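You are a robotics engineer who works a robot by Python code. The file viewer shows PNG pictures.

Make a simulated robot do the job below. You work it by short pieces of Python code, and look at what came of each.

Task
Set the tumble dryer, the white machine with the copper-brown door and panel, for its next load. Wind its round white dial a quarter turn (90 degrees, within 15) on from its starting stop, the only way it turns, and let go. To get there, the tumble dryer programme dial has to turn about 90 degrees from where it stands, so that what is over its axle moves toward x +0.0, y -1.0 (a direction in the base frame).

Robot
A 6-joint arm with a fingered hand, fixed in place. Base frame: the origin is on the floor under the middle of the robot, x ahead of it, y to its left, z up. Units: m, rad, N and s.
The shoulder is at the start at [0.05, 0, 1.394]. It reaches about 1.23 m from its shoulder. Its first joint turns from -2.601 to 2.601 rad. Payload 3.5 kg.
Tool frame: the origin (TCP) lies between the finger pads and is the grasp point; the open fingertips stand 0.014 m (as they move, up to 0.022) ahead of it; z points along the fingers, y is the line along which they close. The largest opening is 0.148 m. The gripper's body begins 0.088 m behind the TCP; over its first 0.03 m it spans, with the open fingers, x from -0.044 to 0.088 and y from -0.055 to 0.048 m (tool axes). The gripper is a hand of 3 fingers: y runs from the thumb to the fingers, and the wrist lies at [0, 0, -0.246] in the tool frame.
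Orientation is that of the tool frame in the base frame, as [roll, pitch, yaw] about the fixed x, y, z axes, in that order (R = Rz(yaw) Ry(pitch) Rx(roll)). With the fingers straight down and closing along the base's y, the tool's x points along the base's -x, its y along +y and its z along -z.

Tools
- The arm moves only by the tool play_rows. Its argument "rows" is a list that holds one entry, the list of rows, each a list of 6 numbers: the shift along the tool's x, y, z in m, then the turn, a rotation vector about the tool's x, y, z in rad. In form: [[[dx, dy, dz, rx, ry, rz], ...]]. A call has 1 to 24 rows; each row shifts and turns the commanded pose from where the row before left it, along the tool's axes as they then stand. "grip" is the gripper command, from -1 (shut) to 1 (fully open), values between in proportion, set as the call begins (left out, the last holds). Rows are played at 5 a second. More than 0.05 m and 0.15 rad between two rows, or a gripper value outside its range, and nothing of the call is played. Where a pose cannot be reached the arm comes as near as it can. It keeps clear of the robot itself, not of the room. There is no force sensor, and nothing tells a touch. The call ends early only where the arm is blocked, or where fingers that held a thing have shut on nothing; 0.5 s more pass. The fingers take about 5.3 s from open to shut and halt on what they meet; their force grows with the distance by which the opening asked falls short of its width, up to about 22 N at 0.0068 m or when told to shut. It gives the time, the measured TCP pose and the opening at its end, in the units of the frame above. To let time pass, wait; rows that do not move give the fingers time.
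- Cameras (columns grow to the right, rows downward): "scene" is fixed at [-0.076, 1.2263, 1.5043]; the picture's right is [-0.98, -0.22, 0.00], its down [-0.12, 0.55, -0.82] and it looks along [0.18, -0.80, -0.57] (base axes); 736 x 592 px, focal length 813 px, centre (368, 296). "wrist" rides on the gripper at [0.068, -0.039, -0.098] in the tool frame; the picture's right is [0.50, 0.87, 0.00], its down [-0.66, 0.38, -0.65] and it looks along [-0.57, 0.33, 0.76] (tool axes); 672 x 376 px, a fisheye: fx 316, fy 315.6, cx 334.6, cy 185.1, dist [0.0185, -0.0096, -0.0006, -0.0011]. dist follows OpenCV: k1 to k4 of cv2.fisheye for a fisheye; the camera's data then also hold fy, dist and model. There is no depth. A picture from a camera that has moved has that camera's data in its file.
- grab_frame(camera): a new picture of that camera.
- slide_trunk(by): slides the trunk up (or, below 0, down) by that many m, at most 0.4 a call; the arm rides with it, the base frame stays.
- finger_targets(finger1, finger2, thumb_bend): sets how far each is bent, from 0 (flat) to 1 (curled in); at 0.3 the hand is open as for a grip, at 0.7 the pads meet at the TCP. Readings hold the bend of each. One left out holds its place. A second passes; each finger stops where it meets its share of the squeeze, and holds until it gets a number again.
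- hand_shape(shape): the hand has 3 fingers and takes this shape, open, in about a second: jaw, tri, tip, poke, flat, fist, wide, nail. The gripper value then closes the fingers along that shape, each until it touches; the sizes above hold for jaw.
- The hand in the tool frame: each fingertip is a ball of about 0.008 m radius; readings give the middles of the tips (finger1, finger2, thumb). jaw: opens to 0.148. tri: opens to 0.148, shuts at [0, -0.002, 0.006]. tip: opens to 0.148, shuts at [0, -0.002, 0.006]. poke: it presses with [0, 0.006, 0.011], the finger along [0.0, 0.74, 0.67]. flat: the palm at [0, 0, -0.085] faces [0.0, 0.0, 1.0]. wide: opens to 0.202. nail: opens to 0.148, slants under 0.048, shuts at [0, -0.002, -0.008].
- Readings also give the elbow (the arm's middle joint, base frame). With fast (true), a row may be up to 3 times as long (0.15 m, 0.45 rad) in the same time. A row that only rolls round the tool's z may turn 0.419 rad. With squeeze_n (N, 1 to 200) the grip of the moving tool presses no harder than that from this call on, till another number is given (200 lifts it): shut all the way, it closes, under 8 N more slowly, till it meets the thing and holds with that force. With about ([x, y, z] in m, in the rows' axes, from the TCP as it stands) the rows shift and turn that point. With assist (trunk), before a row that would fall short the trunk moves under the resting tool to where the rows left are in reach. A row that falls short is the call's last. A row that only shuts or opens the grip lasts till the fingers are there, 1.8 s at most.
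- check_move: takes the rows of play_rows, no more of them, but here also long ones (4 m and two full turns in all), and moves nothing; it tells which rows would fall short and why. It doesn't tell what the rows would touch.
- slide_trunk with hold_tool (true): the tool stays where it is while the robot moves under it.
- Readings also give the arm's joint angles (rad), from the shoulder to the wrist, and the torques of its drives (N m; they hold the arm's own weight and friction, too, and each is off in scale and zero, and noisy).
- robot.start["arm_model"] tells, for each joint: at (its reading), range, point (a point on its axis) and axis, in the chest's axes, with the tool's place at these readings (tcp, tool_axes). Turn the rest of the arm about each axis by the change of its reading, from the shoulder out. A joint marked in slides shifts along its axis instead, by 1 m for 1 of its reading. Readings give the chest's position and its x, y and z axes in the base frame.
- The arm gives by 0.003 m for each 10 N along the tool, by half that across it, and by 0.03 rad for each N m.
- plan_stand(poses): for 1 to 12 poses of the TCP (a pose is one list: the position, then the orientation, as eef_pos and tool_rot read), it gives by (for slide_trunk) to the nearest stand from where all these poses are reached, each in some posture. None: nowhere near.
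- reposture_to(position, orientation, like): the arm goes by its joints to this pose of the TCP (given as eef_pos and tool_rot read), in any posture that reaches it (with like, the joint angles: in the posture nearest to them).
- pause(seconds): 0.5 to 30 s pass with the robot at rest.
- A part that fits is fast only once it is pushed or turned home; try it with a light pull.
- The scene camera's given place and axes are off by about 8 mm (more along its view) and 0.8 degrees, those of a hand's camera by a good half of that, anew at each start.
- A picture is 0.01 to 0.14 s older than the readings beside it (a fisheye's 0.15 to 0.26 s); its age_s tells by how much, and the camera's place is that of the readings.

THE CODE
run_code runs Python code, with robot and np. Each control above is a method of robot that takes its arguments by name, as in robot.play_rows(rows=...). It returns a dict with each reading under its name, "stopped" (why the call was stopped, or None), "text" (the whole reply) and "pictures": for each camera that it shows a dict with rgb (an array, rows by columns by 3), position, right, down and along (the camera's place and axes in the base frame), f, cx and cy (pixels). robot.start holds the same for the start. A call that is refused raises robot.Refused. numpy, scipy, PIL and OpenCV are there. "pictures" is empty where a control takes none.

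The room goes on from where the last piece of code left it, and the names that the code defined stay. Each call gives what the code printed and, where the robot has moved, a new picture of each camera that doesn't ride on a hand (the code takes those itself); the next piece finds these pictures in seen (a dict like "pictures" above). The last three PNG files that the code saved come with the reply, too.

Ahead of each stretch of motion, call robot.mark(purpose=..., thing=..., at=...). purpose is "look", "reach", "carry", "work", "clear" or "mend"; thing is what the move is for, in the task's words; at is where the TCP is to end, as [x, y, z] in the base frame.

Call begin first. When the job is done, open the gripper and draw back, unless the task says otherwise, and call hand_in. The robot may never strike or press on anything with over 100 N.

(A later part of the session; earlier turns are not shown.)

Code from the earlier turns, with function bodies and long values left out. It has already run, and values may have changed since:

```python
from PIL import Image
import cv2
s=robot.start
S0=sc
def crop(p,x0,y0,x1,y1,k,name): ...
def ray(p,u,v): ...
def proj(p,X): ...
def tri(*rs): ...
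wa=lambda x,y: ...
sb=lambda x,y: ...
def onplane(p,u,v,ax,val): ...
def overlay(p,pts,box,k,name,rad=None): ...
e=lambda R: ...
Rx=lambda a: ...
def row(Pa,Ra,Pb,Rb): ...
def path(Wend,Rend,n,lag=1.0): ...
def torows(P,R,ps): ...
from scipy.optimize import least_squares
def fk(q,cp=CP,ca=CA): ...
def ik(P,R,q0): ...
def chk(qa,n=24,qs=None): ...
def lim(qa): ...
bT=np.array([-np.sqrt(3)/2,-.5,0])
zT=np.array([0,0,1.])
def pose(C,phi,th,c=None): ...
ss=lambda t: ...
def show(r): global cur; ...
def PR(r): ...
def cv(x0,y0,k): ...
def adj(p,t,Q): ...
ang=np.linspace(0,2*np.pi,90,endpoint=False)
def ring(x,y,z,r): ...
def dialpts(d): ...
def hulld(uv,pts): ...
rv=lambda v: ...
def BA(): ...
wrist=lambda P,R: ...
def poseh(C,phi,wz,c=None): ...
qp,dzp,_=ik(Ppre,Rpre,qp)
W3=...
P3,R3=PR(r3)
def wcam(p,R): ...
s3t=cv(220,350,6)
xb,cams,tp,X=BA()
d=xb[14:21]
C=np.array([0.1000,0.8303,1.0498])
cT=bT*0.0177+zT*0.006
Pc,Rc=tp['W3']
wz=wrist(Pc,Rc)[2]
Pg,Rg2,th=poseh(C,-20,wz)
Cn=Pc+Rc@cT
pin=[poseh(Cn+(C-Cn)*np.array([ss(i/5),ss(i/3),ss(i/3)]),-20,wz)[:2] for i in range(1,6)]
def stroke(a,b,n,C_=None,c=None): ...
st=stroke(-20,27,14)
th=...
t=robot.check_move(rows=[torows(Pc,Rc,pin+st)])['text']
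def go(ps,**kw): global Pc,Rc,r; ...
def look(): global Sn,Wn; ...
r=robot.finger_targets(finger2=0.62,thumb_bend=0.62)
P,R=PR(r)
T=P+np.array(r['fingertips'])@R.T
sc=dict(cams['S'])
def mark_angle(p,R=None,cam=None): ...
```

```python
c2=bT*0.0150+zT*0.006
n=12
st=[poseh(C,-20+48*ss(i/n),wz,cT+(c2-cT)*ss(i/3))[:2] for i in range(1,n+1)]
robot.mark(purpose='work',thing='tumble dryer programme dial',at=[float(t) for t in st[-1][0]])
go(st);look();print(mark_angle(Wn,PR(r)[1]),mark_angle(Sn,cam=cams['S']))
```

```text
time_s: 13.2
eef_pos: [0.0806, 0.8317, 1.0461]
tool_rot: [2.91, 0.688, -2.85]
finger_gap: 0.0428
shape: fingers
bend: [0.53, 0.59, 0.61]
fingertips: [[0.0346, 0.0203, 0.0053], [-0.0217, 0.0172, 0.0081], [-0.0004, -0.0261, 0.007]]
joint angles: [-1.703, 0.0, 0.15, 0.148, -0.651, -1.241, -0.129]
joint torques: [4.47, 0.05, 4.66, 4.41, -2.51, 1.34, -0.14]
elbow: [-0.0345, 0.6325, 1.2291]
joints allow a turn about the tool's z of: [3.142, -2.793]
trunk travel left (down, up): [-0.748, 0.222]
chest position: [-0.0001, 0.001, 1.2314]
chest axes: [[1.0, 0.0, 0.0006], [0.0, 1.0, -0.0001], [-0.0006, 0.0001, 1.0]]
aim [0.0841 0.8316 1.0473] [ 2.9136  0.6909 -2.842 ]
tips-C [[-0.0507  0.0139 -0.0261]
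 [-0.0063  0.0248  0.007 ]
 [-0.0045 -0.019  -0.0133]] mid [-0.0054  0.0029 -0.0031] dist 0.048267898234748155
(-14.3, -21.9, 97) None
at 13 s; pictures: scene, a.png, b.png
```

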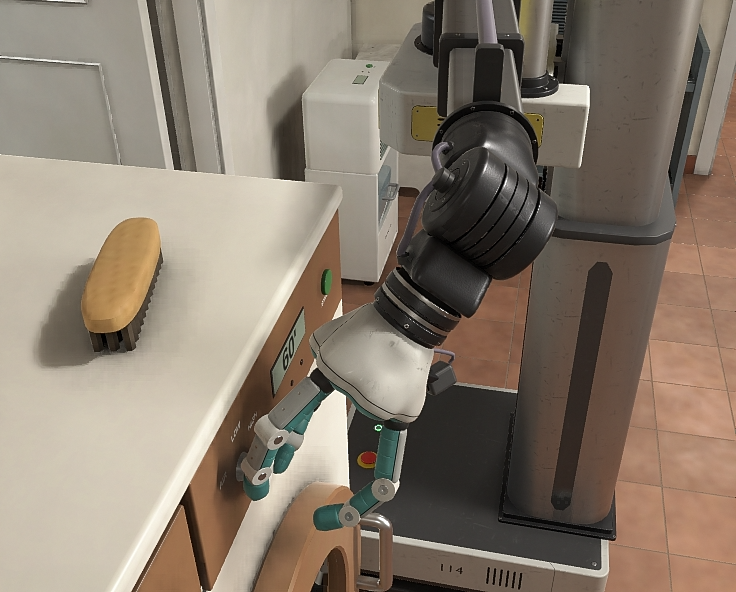

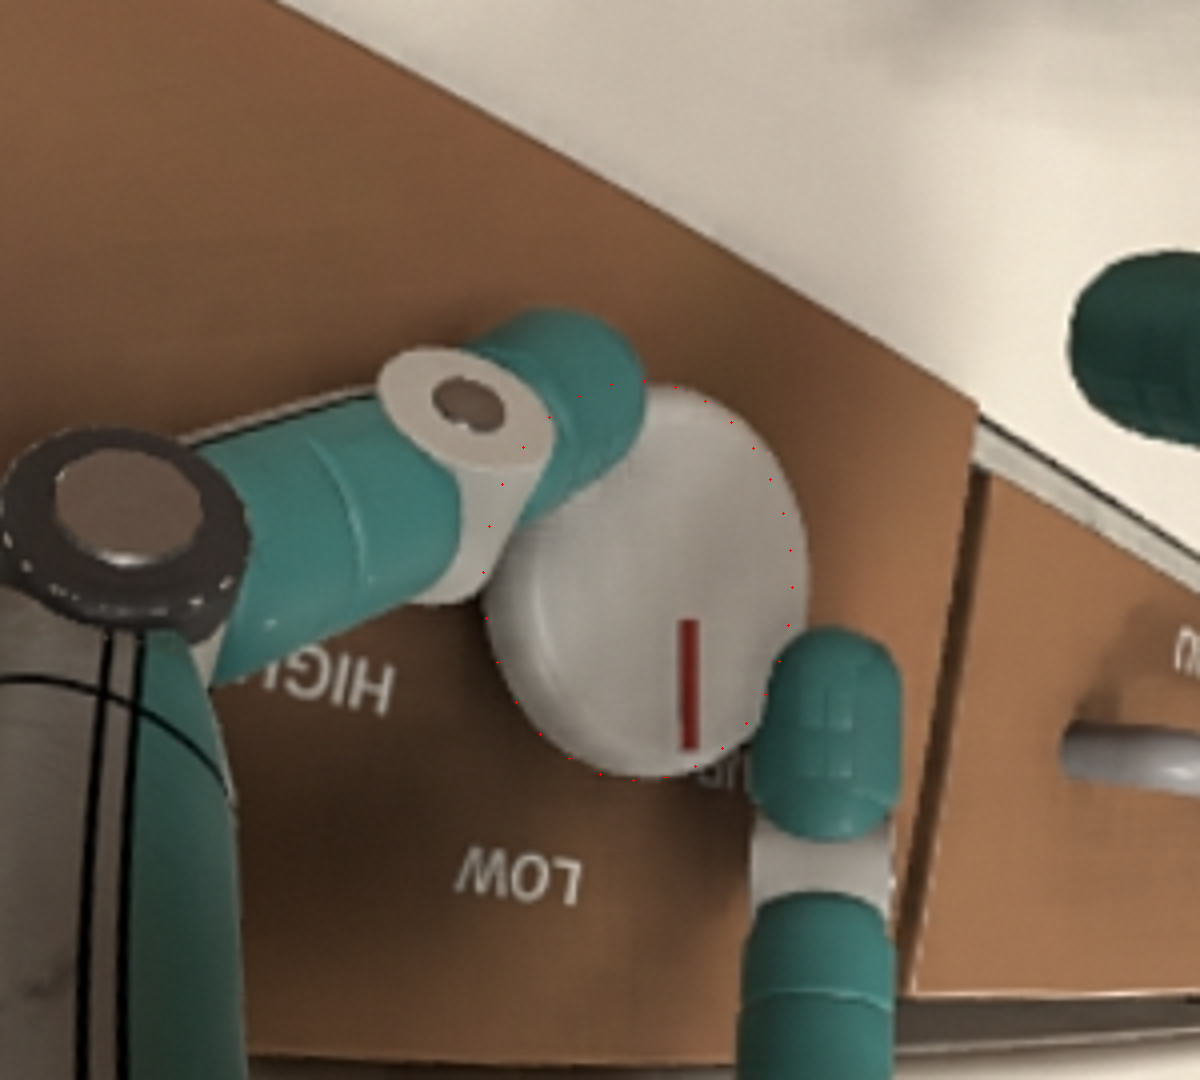

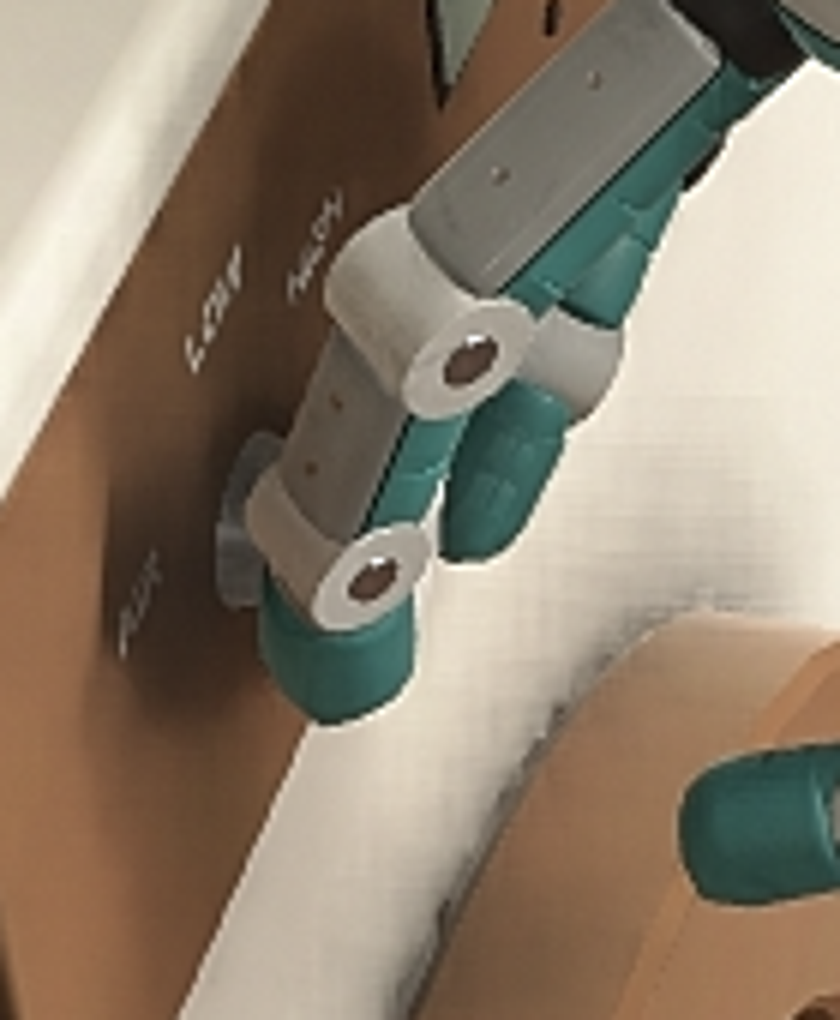

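```python
c3_=bT*0.0155+zT*0.006
n=9
bk=[poseh(C,28-48*ss(i/n),wz,c2+(c3_-c2)*ss(i/2))[:2] for i in range(1,n+1)]
rr=np.array(torows(Pc,Rc,bk));print(np.linalg.norm(rr[:,3:],axis=1).max())
t=robot.check_move(rows=[rr.tolist()])['text'];print(t);assert t.startswith('every') and np.linalg.norm(rr[:,3:],axis=1).max()<0.15
robot.mark(purpose='reach',thing='tumble dryer programme dial',at=[float(t) for t in bk[-1][0]])
r=robot.finger_targets(finger2=0.522,thumb_bend=0.52);print(r['text']);look();print(mark_angle(Wn,PR(r)[1]))
T=np.array(r['fingertips'])
if np.linalg.norm(T[1]-T[2])>0.066:
    go(bk);look();print(mark_angle(Wn,PR(r)[1]),mark_angle(Sn,cam=cams['S']))
```

```text
0.13942893007816612
every row is in reach
fingertips at the last pose, as now bent (base frame): [[0.054, 0.819, 1.02], [0.097, 0.853, 1.037], [0.099, 0.808, 1.056]]
time_s: 14.5
eef_pos: [0.0852, 0.8312, 1.0468]
tool_rot: [2.91, 0.695, -2.847]
finger_gap: 0.0553
shape: fingers
bend: [0.53, 0.52, 0.52]
fingertips: [[0.0346, 0.0203, 0.0053], [-0.0357, 0.0214, 0.0062], [0.0, -0.0408, 0.0063]]
joint angles: [-1.702, 0.0, 0.15, 0.148, -0.658, -1.236, -0.133]
joint torques: [0.1, -0.02, -0.22, -0.22, -0.6, 0.26, 0.02]
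elbow: [-0.035, 0.6336, 1.2331]
trunk travel left (down, up): [-0.748, 0.222]
chest position: [0.0003, 0.0002, 1.2318]
chest axes: [[1.0, -0.0001, 0.0], [0.0001, 1.0, -0.0002], [0.0, 0.0002, 1.0]]
tips-C [[-0.046   0.0133 -0.0255]
 [ 0.0057  0.0304  0.019 ]
 [ 0.0058 -0.0328 -0.0149]] mid [ 0.0057 -0.0012  0.002 ] dist 0.07171708304162971
(-17.1, -21.4, 104)
time_s: 16.9
eef_pos: [0.0859, 0.8279, 1.0458]
tool_rot: [-2.495, 0.312, -2.4]
finger_gap: 0.056
shape: fingers
bend: [0.53, 0.52, 0.52]
fingertips: [[0.0346, 0.0203, 0.0053], [-0.0358, 0.02, 0.0057], [0.0, -0.0408, 0.0063]]
joint angles: [-1.693, 0.0, 0.232, 0.23, -0.627, -1.927, -0.632]
joint torques: [0.22, 0.01, -0.12, -0.2, -0.54, -0.24, 0.05]
elbow: [-0.0485, 0.7972, 1.232]
joints allow a turn about the tool's z of: [3.491, -2.269]
trunk travel left (down, up): [-0.748, 0.222]
chest position: [-0.001, 0.0003, 1.233]
chest axes: [[1.0, 0.0, 0.0], [0.0, 1.0, -0.0002], [0.0, 0.0002, 1.0]]
aim [0.084  0.8288 1.0457] [-2.4927  0.3161 -2.3954]
tips-C [[-0.0434 -0.0116 -0.0303]
 [ 0.0063  0.0333 -0.0088]
 [ 0.006  -0.0333  0.0146]] mid [0.0062 0.     0.0029] dist 0.07055947845612238
(-17.3, -12.1, 136) (-19.6, -15.9, 14)
at 17 s; pictures: scene, a.png, b.png
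```

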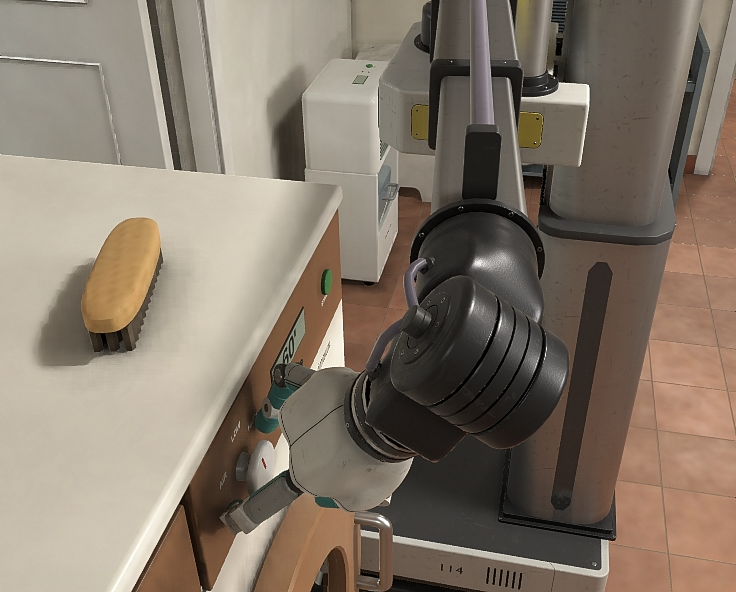

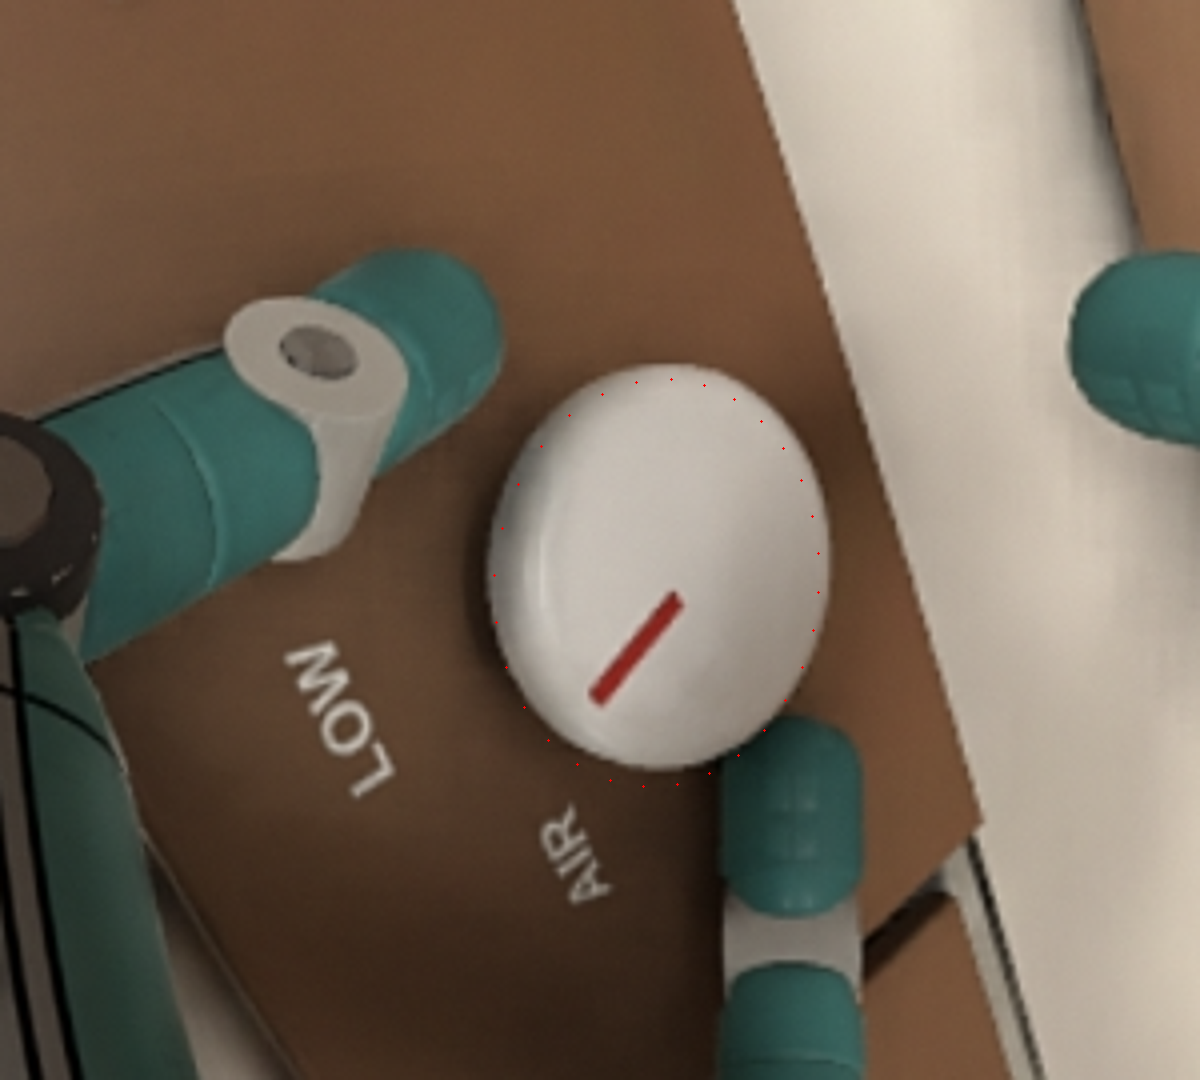

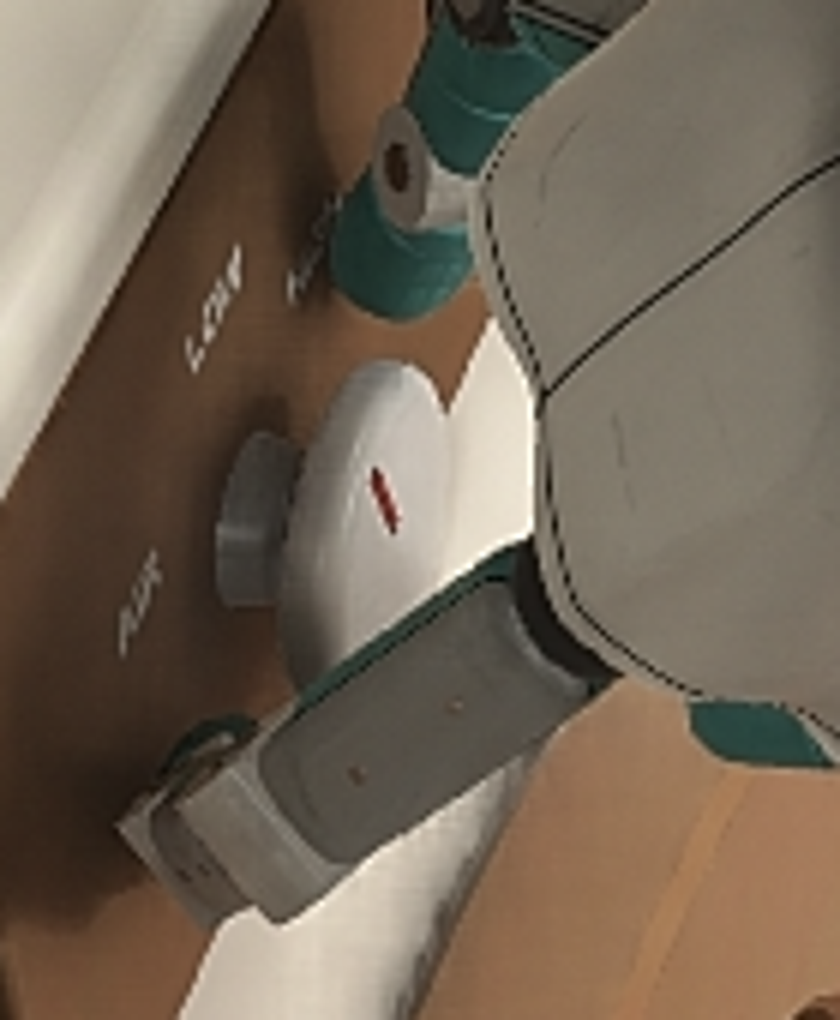

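```python
Pt,Rt=tp['W3']
def hub(uw,us):
    f=lambda v:np.r_[proj(cams['W3'],Pt+Rt@[v[0],-v[1],v[2]])[0]-uw,proj(cams['S'],Pt+Rt@[-v[0],-v[1],v[2]])[0]-us]
    o=least_squares(f,[.012,.06,-.03]);print(o.x,o.fun);return o.x
h1=hub(np.array([235,305])/2-.5,s3t(565,142));h2=hub(np.array([405,233])/2-.5,s3t(478,328))
def hubpts(h,rad):
    o=[]
    for az in (270,150):
        er=np.array([np.cos(np.radians(az)),np.sin(np.radians(az)),0]);et=np.cross(zT,er)
        for sg in (1,-1): o.append(er*h[1]+zT*h[2]+sg*et*h[0]+rad*(np.outer(np.cos(ang),er)+np.outer(np.sin(ang),zT)))
    return np.vstack(o)
for ph,c in ((28,c2),(28,c3_),(30,c3_),(31,c3_)):
    P,R,th=poseh(C,ph,wz,c);A=P+hubpts(h1,.0105)@R.T;B=P+hubpts(h2,.008)@R.T
    print(ph,round(th,1),A[A[:,0].argmax()],B[B[:,0].argmax()],ik(P,R,qp)[0])
```

```text
[ 0.0097  0.0653 -0.046 ] [-0.1373 -0.13    0.3244  0.402 ]
[ 0.0095  0.051  -0.0165] [-0.115   0.0495 -0.1609  0.2335]
28 58.2 [0.1019 0.755  1.0693] [0.1095 0.78   1.0513] [-1.7006  0.      0.1499  0.1499 -0.6524 -1.237  -0.1386]
28 58.3 [0.1015 0.7552 1.0691] [0.1091 0.7802 1.051 ] [-1.7007  0.      0.1499  0.1499 -0.6506 -1.2363 -0.1391]
30 60.0 [0.103  0.8539 1.1244] [0.1098 0.7797 1.0492] [-1.6942  0.      0.1455  0.1455 -0.6329 -1.194  -0.1323]
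31 60.9 [0.1039 0.8527 1.1247] [0.1102 0.7798 1.0482] [-1.6903  0.      0.1431  0.1431 -0.6221 -1.1717 -0.1306]
at 17 s; pictures: none, as the robot has not moved
```

```python
n=12
st=[poseh(C,-20+50.5*ss(i/n),wz,c3_)[:2] for i in range(1,n+1)]
t=robot.check_move(rows=[torows(Pc,Rc,st)])['text'];print(t);assert t.startswith('every')
r=robot.finger_targets(finger2=0.61,thumb_bend=0.605);print(r['text']);look()
T=np.array(r['fingertips']);assert 0.046<np.linalg.norm(T[1]-T[2])<0.061
robot.mark(purpose='work',thing='tumble dryer programme dial',at=[float(t) for t in st[-1][0]])
go(st);look();print(mark_angle(Wn,PR(r)[1]))
```

```text
every row is in reach
fingertips at the last pose, as now bent (base frame): [[0.051, 0.843, 1.027], [0.105, 0.859, 1.071], [0.104, 0.798, 1.035]]
time_s: 18.2
eef_pos: [0.088, 0.824, 1.0472]
tool_rot: [-2.492, 0.316, -2.405]
finger_gap: 0.0426
shape: fingers
bend: [0.53, 0.56, 0.6]
fingertips: [[0.0346, 0.0203, 0.0053], [-0.0279, 0.0179, 0.0076], [-0.0004, -0.0261, 0.005]]
joint angles: [-1.691, 0.0, 0.23, 0.23, -0.63, -1.929, -0.628]
joint torques: [-4.96, 0.0, 9.54, 8.64, 0.91, 1.82, -0.07]
elbow: [-0.0434, 0.7943, 1.2314]
trunk travel left (down, up): [-0.748, 0.222]
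chest position: [0.0005, -0.0014, 1.2332]
chest axes: [[1.0, -0.0008, -0.0004], [0.0008, 1.0, 0.0008], [0.0004, -0.0008, 1.0]]
tips-C [[-0.0413 -0.0153 -0.029 ]
 [ 0.005   0.0222 -0.01  ]
 [ 0.0016 -0.0261  0.0087]] mid [ 0.0033 -0.002  -0.0006] dist 0.0519519970742223
time_s: 21.0
eef_pos: [0.0873, 0.8268, 1.0466]
tool_rot: [2.857, 0.658, -2.874]
finger_gap: 0.0425
shape: fingers
bend: [0.53, 0.57, 0.6]
fingertips: [[0.0346, 0.0203, 0.0053], [-0.0281, 0.0156, 0.0084], [-0.0008, -0.025, 0.005]]
joint angles: [-1.686, 0.0, 0.145, 0.143, -0.616, -1.196, -0.129]
joint torques: [-6.25, -0.06, 12.1, 11.2, -1.32, 4.45, -0.24]
elbow: [-0.0236, 0.6236, 1.2351]
joints allow a turn about the tool's z of: [3.142, -2.793]
trunk travel left (down, up): [-0.748, 0.222]
chest position: [-0.0, 0.0001, 1.2329]
chest axes: [[1.0, 0.0, -0.0008], [0.0, 1.0, -0.0001], [0.0008, 0.0001, 1.0]]
aim [0.0836 0.8315 1.0477] [ 2.8477  0.6717 -2.865 ]
tips-C [[-0.045   0.0094 -0.0239]
 [ 0.0063  0.0197  0.0111]
 [ 0.0009 -0.0232 -0.0121]] mid [ 0.0036 -0.0018 -0.0005] dist 0.049042940368619864
(33.2, 26.7, 127)
at 21 s; pictures: scene, a.png, b.png
```

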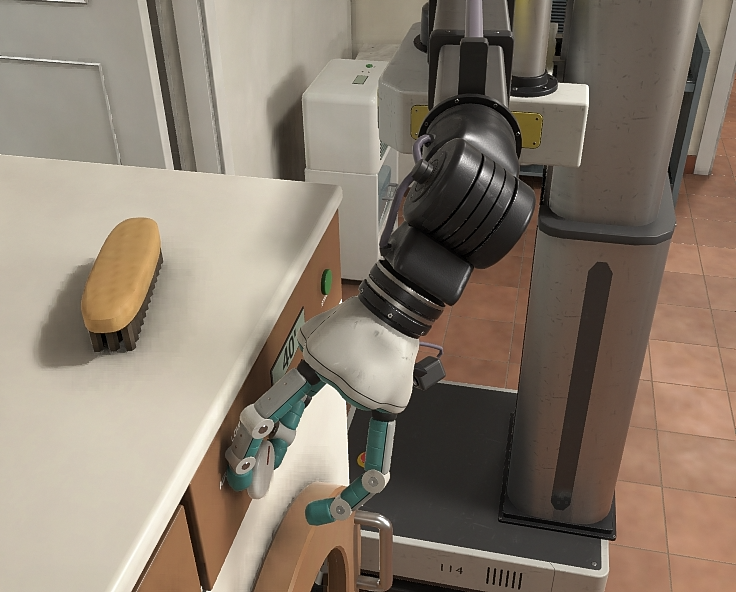

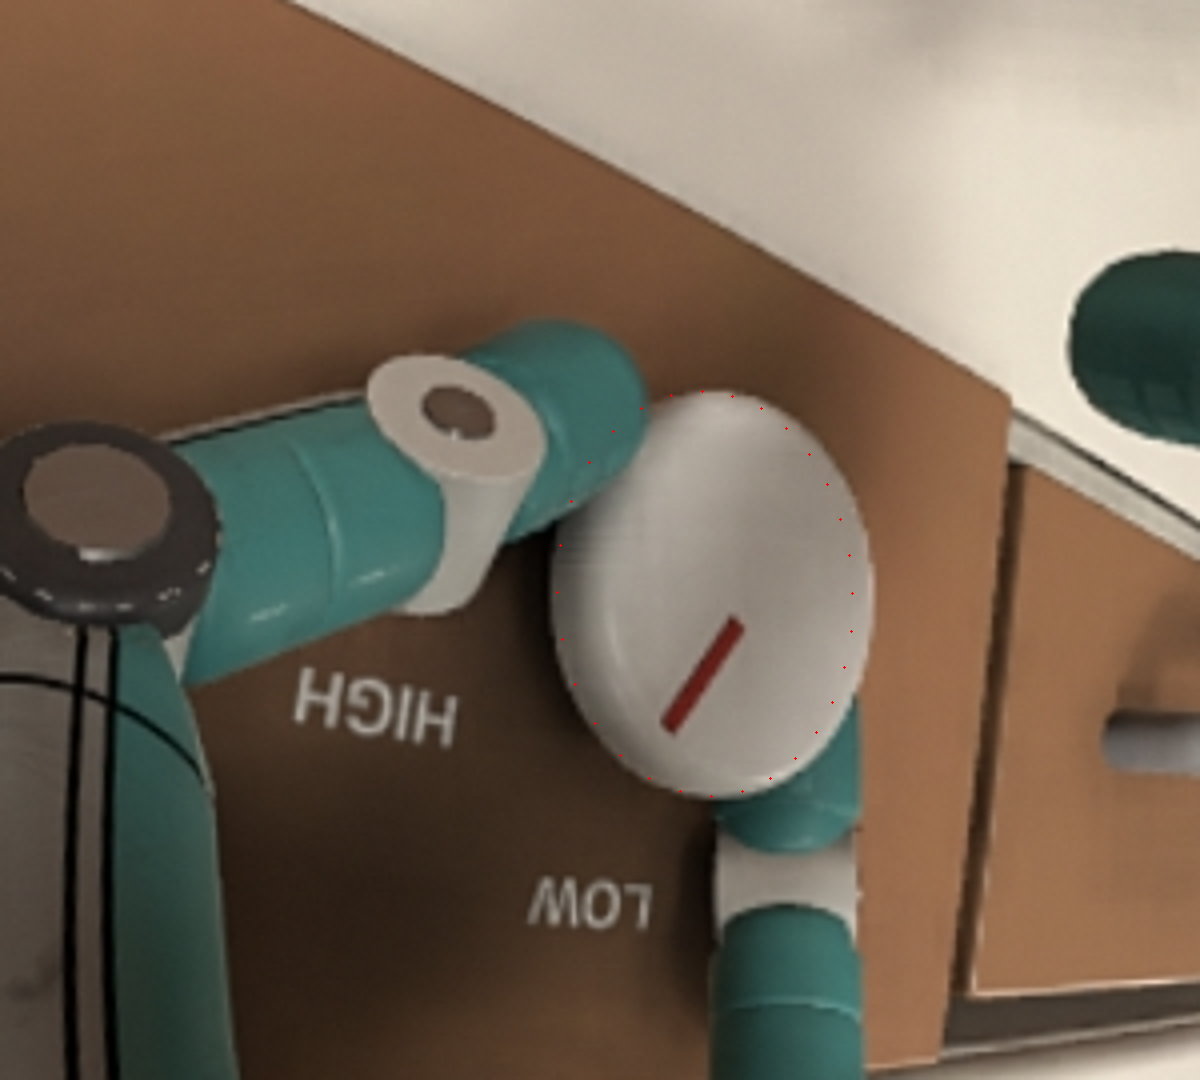

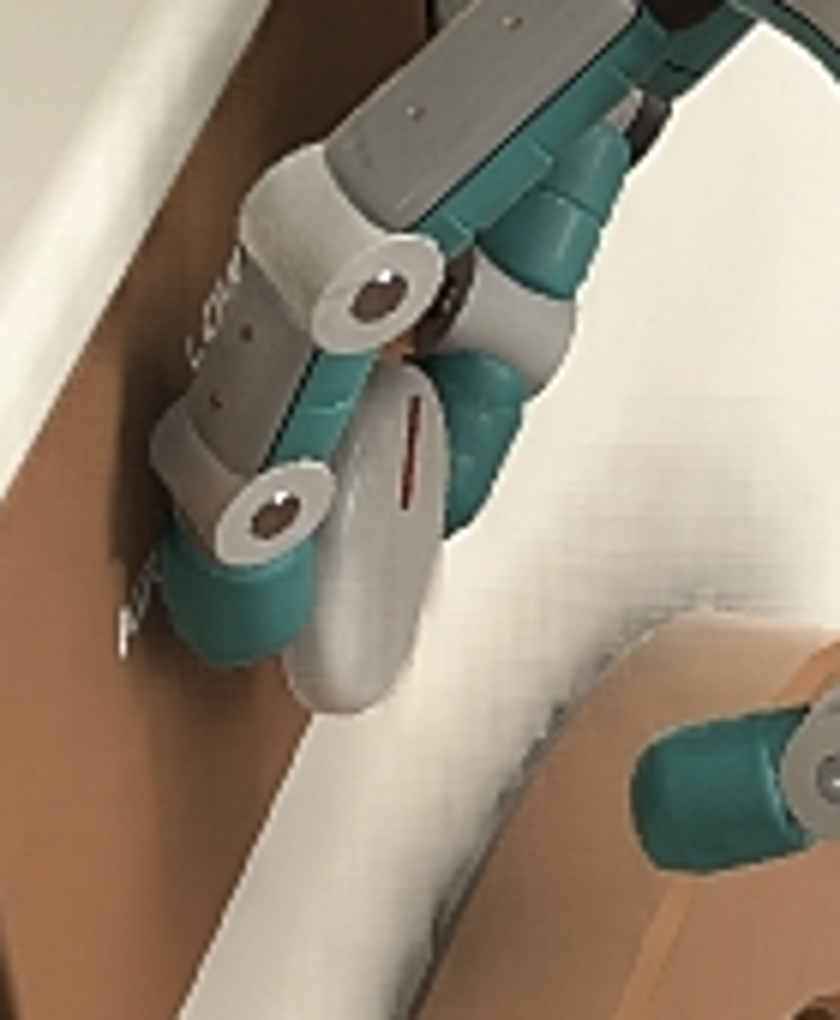

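```python
print('door top z',[onplane(cams['W3'],u/2,v/2,0,0.121).round(3) for u,v in [(790,170),(850,310),(900,378)]])
qa,dza,_=ik(Pc,Rc,qp)
Pb=Pc+[-0.027,0,0];qb,dzb,_=ik(Pb,Rc,qa);qe=qb.copy();qe[4]=-0.2;print(qa,qb)
out=[]
for i in range(1,11):
    q=qa+(qb-qa)*min(1,[.35,.72,.93,1][min(i,4)-1])+(qe-qb)*ss((i-2)/8)
    P,R=fk(q);out.append((P+[0,0,dza],R))
print(out[-1][0],out[-1][0]+np.array(s['fingertips'])@out[-1][1].T)
t=robot.check_move(rows=[torows(Pc,Rc,out)])['text'];print(t);assert t.startswith('every')
robot.mark(purpose='clear',thing='tumble dryer programme dial',at=[float(t) for t in out[-1][0]])
r=robot.finger_targets(finger2=0.522,thumb_bend=0.52);print(r['text']);look();ma=mark_angle(Wn,PR(r)[1]);print(ma)
T=np.array(r['fingertips'])
if np.linalg.norm(T[1]-T[2])>0.066 and 22<ma[0]<38 and onplane(cams['W3'],425,155,0,0.121)[2]<0.95:
    go(out,grip=1);look();print(mark_angle(Wn,PR(r)[1]),mark_angle(Sn,cam=cams['S']))
    Image.fromarray(Wn['rgb']).resize((1344,752),Image.LANCZOS).save('a.png')
```

```text
door top z [array([0.121, 0.829, 0.908]), array([0.121, 0.904, 0.885]), array([0.121, 0.964, 0.846])]
[-1.6923  0.      0.1443  0.1443 -0.6277 -1.1829 -0.1313] [-1.7289  0.      0.1462  0.1462 -0.6393 -1.2046 -0.0996]
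[-0.0336  0.8172  1.0069] [[-0.1127  0.8382  0.9985]
 [ 0.0215  0.8732  1.0317]
 [-0.0073  0.746   0.9742]]
every row is in reach
fingertips at the last pose, as now bent (base frame): [[-0.072, 0.828, 1.002], [-0.011, 0.84, 1.012], [-0.025, 0.797, 0.995]]
time_s: 22.8
eef_pos: [0.0836, 0.8309, 1.0482]
tool_rot: [2.852, 0.667, -2.866]
finger_gap: 0.0563
shape: fingers
bend: [0.53, 0.52, 0.52]
fingertips: [[0.0346, 0.0203, 0.0053], [-0.0358, 0.021, 0.006], [0.0003, -0.0423, 0.0057]]
joint angles: [-1.691, 0.0, 0.145, 0.143, -0.623, -1.187, -0.133]
joint torques: [-0.24, 0.0, -0.12, -0.25, -0.59, 0.22, 0.05]
elbow: [-0.0268, 0.6237, 1.2338]
trunk travel left (down, up): [-0.748, 0.222]
chest position: [-0.0008, -0.0005, 1.2334]
chest axes: [[1.0, -0.0002, 0.0001], [0.0002, 1.0, -0.0002], [-0.0001, 0.0002, 1.0]]
tips-C [[-0.0487  0.0133 -0.0224]
 [ 0.0046  0.0292  0.0207]
 [ 0.0044 -0.034  -0.0156]] mid [ 0.0045 -0.0024  0.0026] dist 0.07287105049332002
(32.3, 20.6, 130)
time_s: 25.2
eef_pos: [-0.0347, 0.8166, 1.0079]
tool_rot: [2.795, 0.237, -2.89]
finger_gap: 0.1478
shape: jaw
bend: [0.29, 0.3, 0.3]
fingertips: [[0.0713, 0.0409, 0.0057], [-0.0711, 0.041, 0.0062], [-0.0004, -0.0814, 0.0063]]
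joint angles: [-1.73, 0.0, 0.147, 0.145, -0.202, -1.206, -0.096]
joint torques: [0.27, -0.01, 0.2, 0.09, -0.13, 0.35, -0.02]
elbow: [-0.0516, 0.6247, 1.2313]
joints allow a turn about the tool's z of: [2.967, -2.793]
trunk travel left (down, up): [-0.748, 0.222]
chest position: [-0.0005, 0.0001, 1.2322]
chest axes: [[1.0, 0.0, 0.0], [0.0, 1.0, -0.0003], [0.0, 0.0003, 1.0]]
aim [-0.0336  0.8172  1.0069] [ 2.7959  0.2347 -2.8882]
tips-C [[-0.2138  0.0077 -0.0503]
 [-0.0797  0.0424 -0.0173]
 [-0.1082 -0.0837 -0.0744]] mid [-0.0939 -0.0206 -0.0459] dist 0.14135154756846488
(32.1, 39.2, 46) None
at 25 s; pictures: scene, b.png, a.png
```

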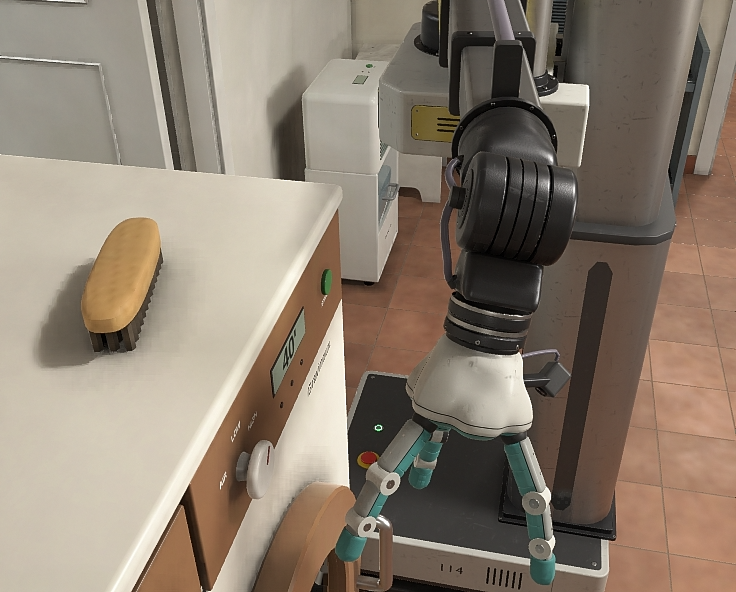

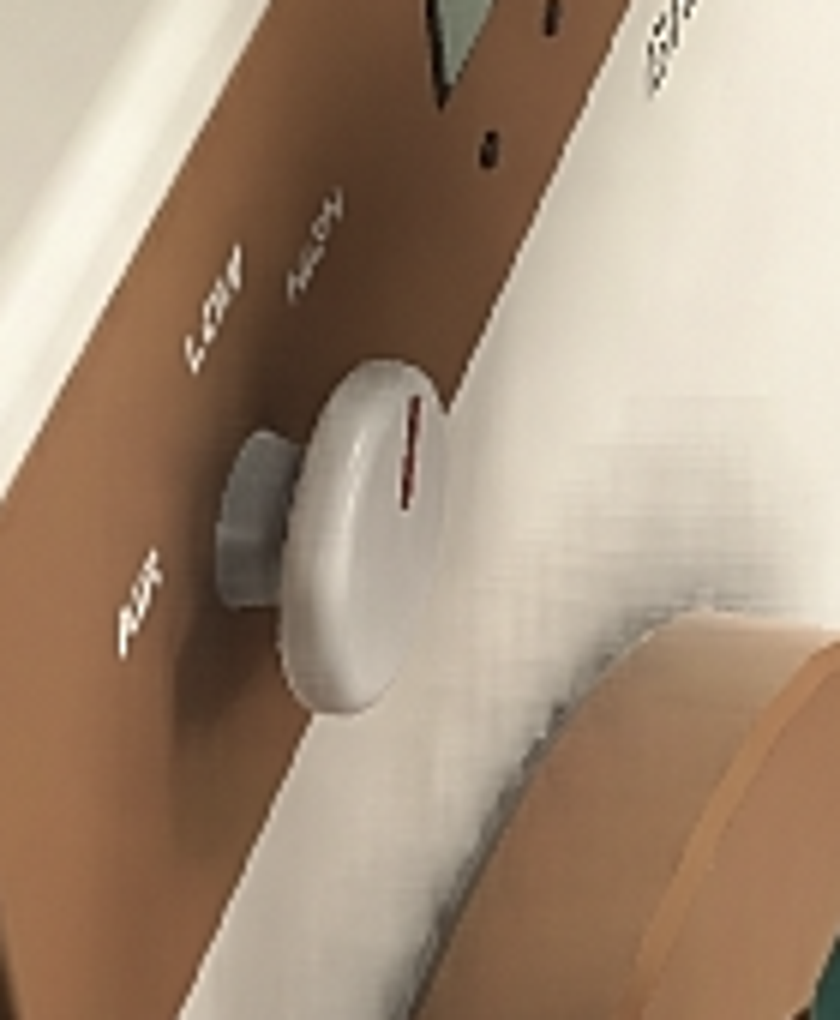

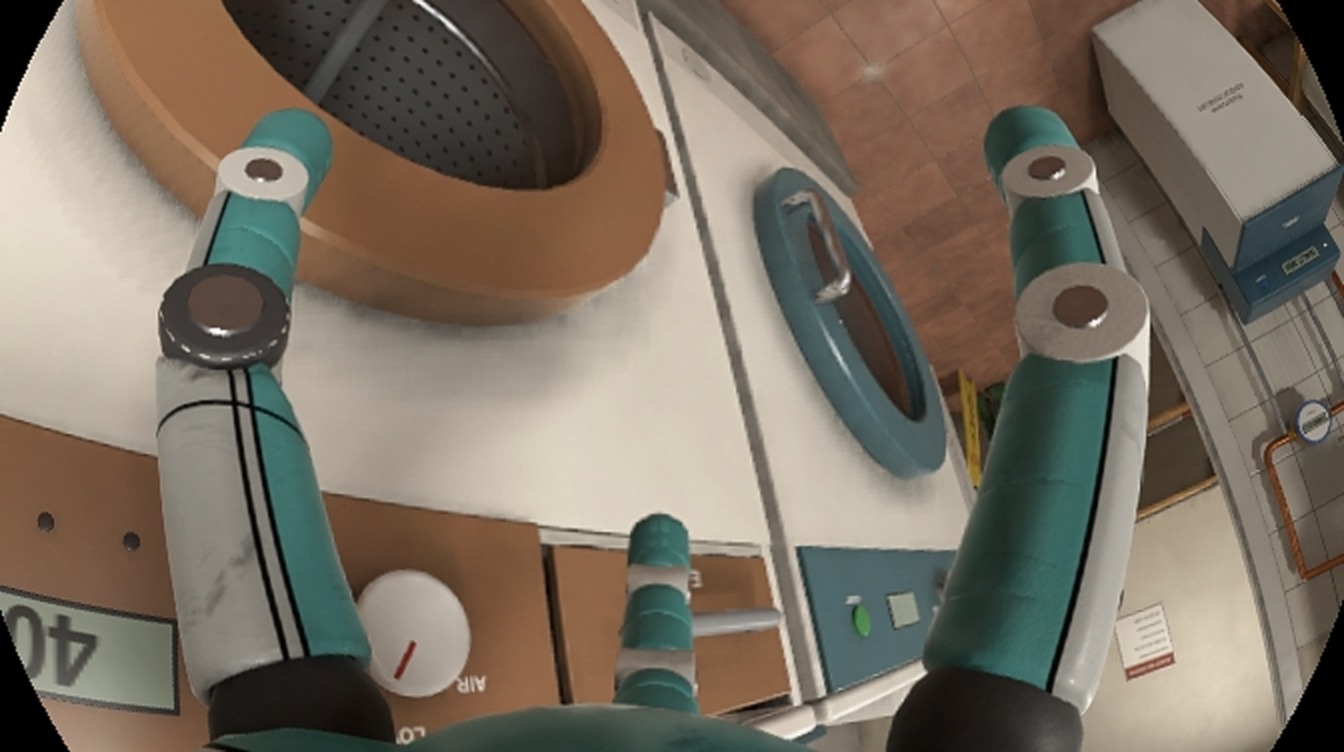

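Request:
hand_in()

```text
Handed in.
```

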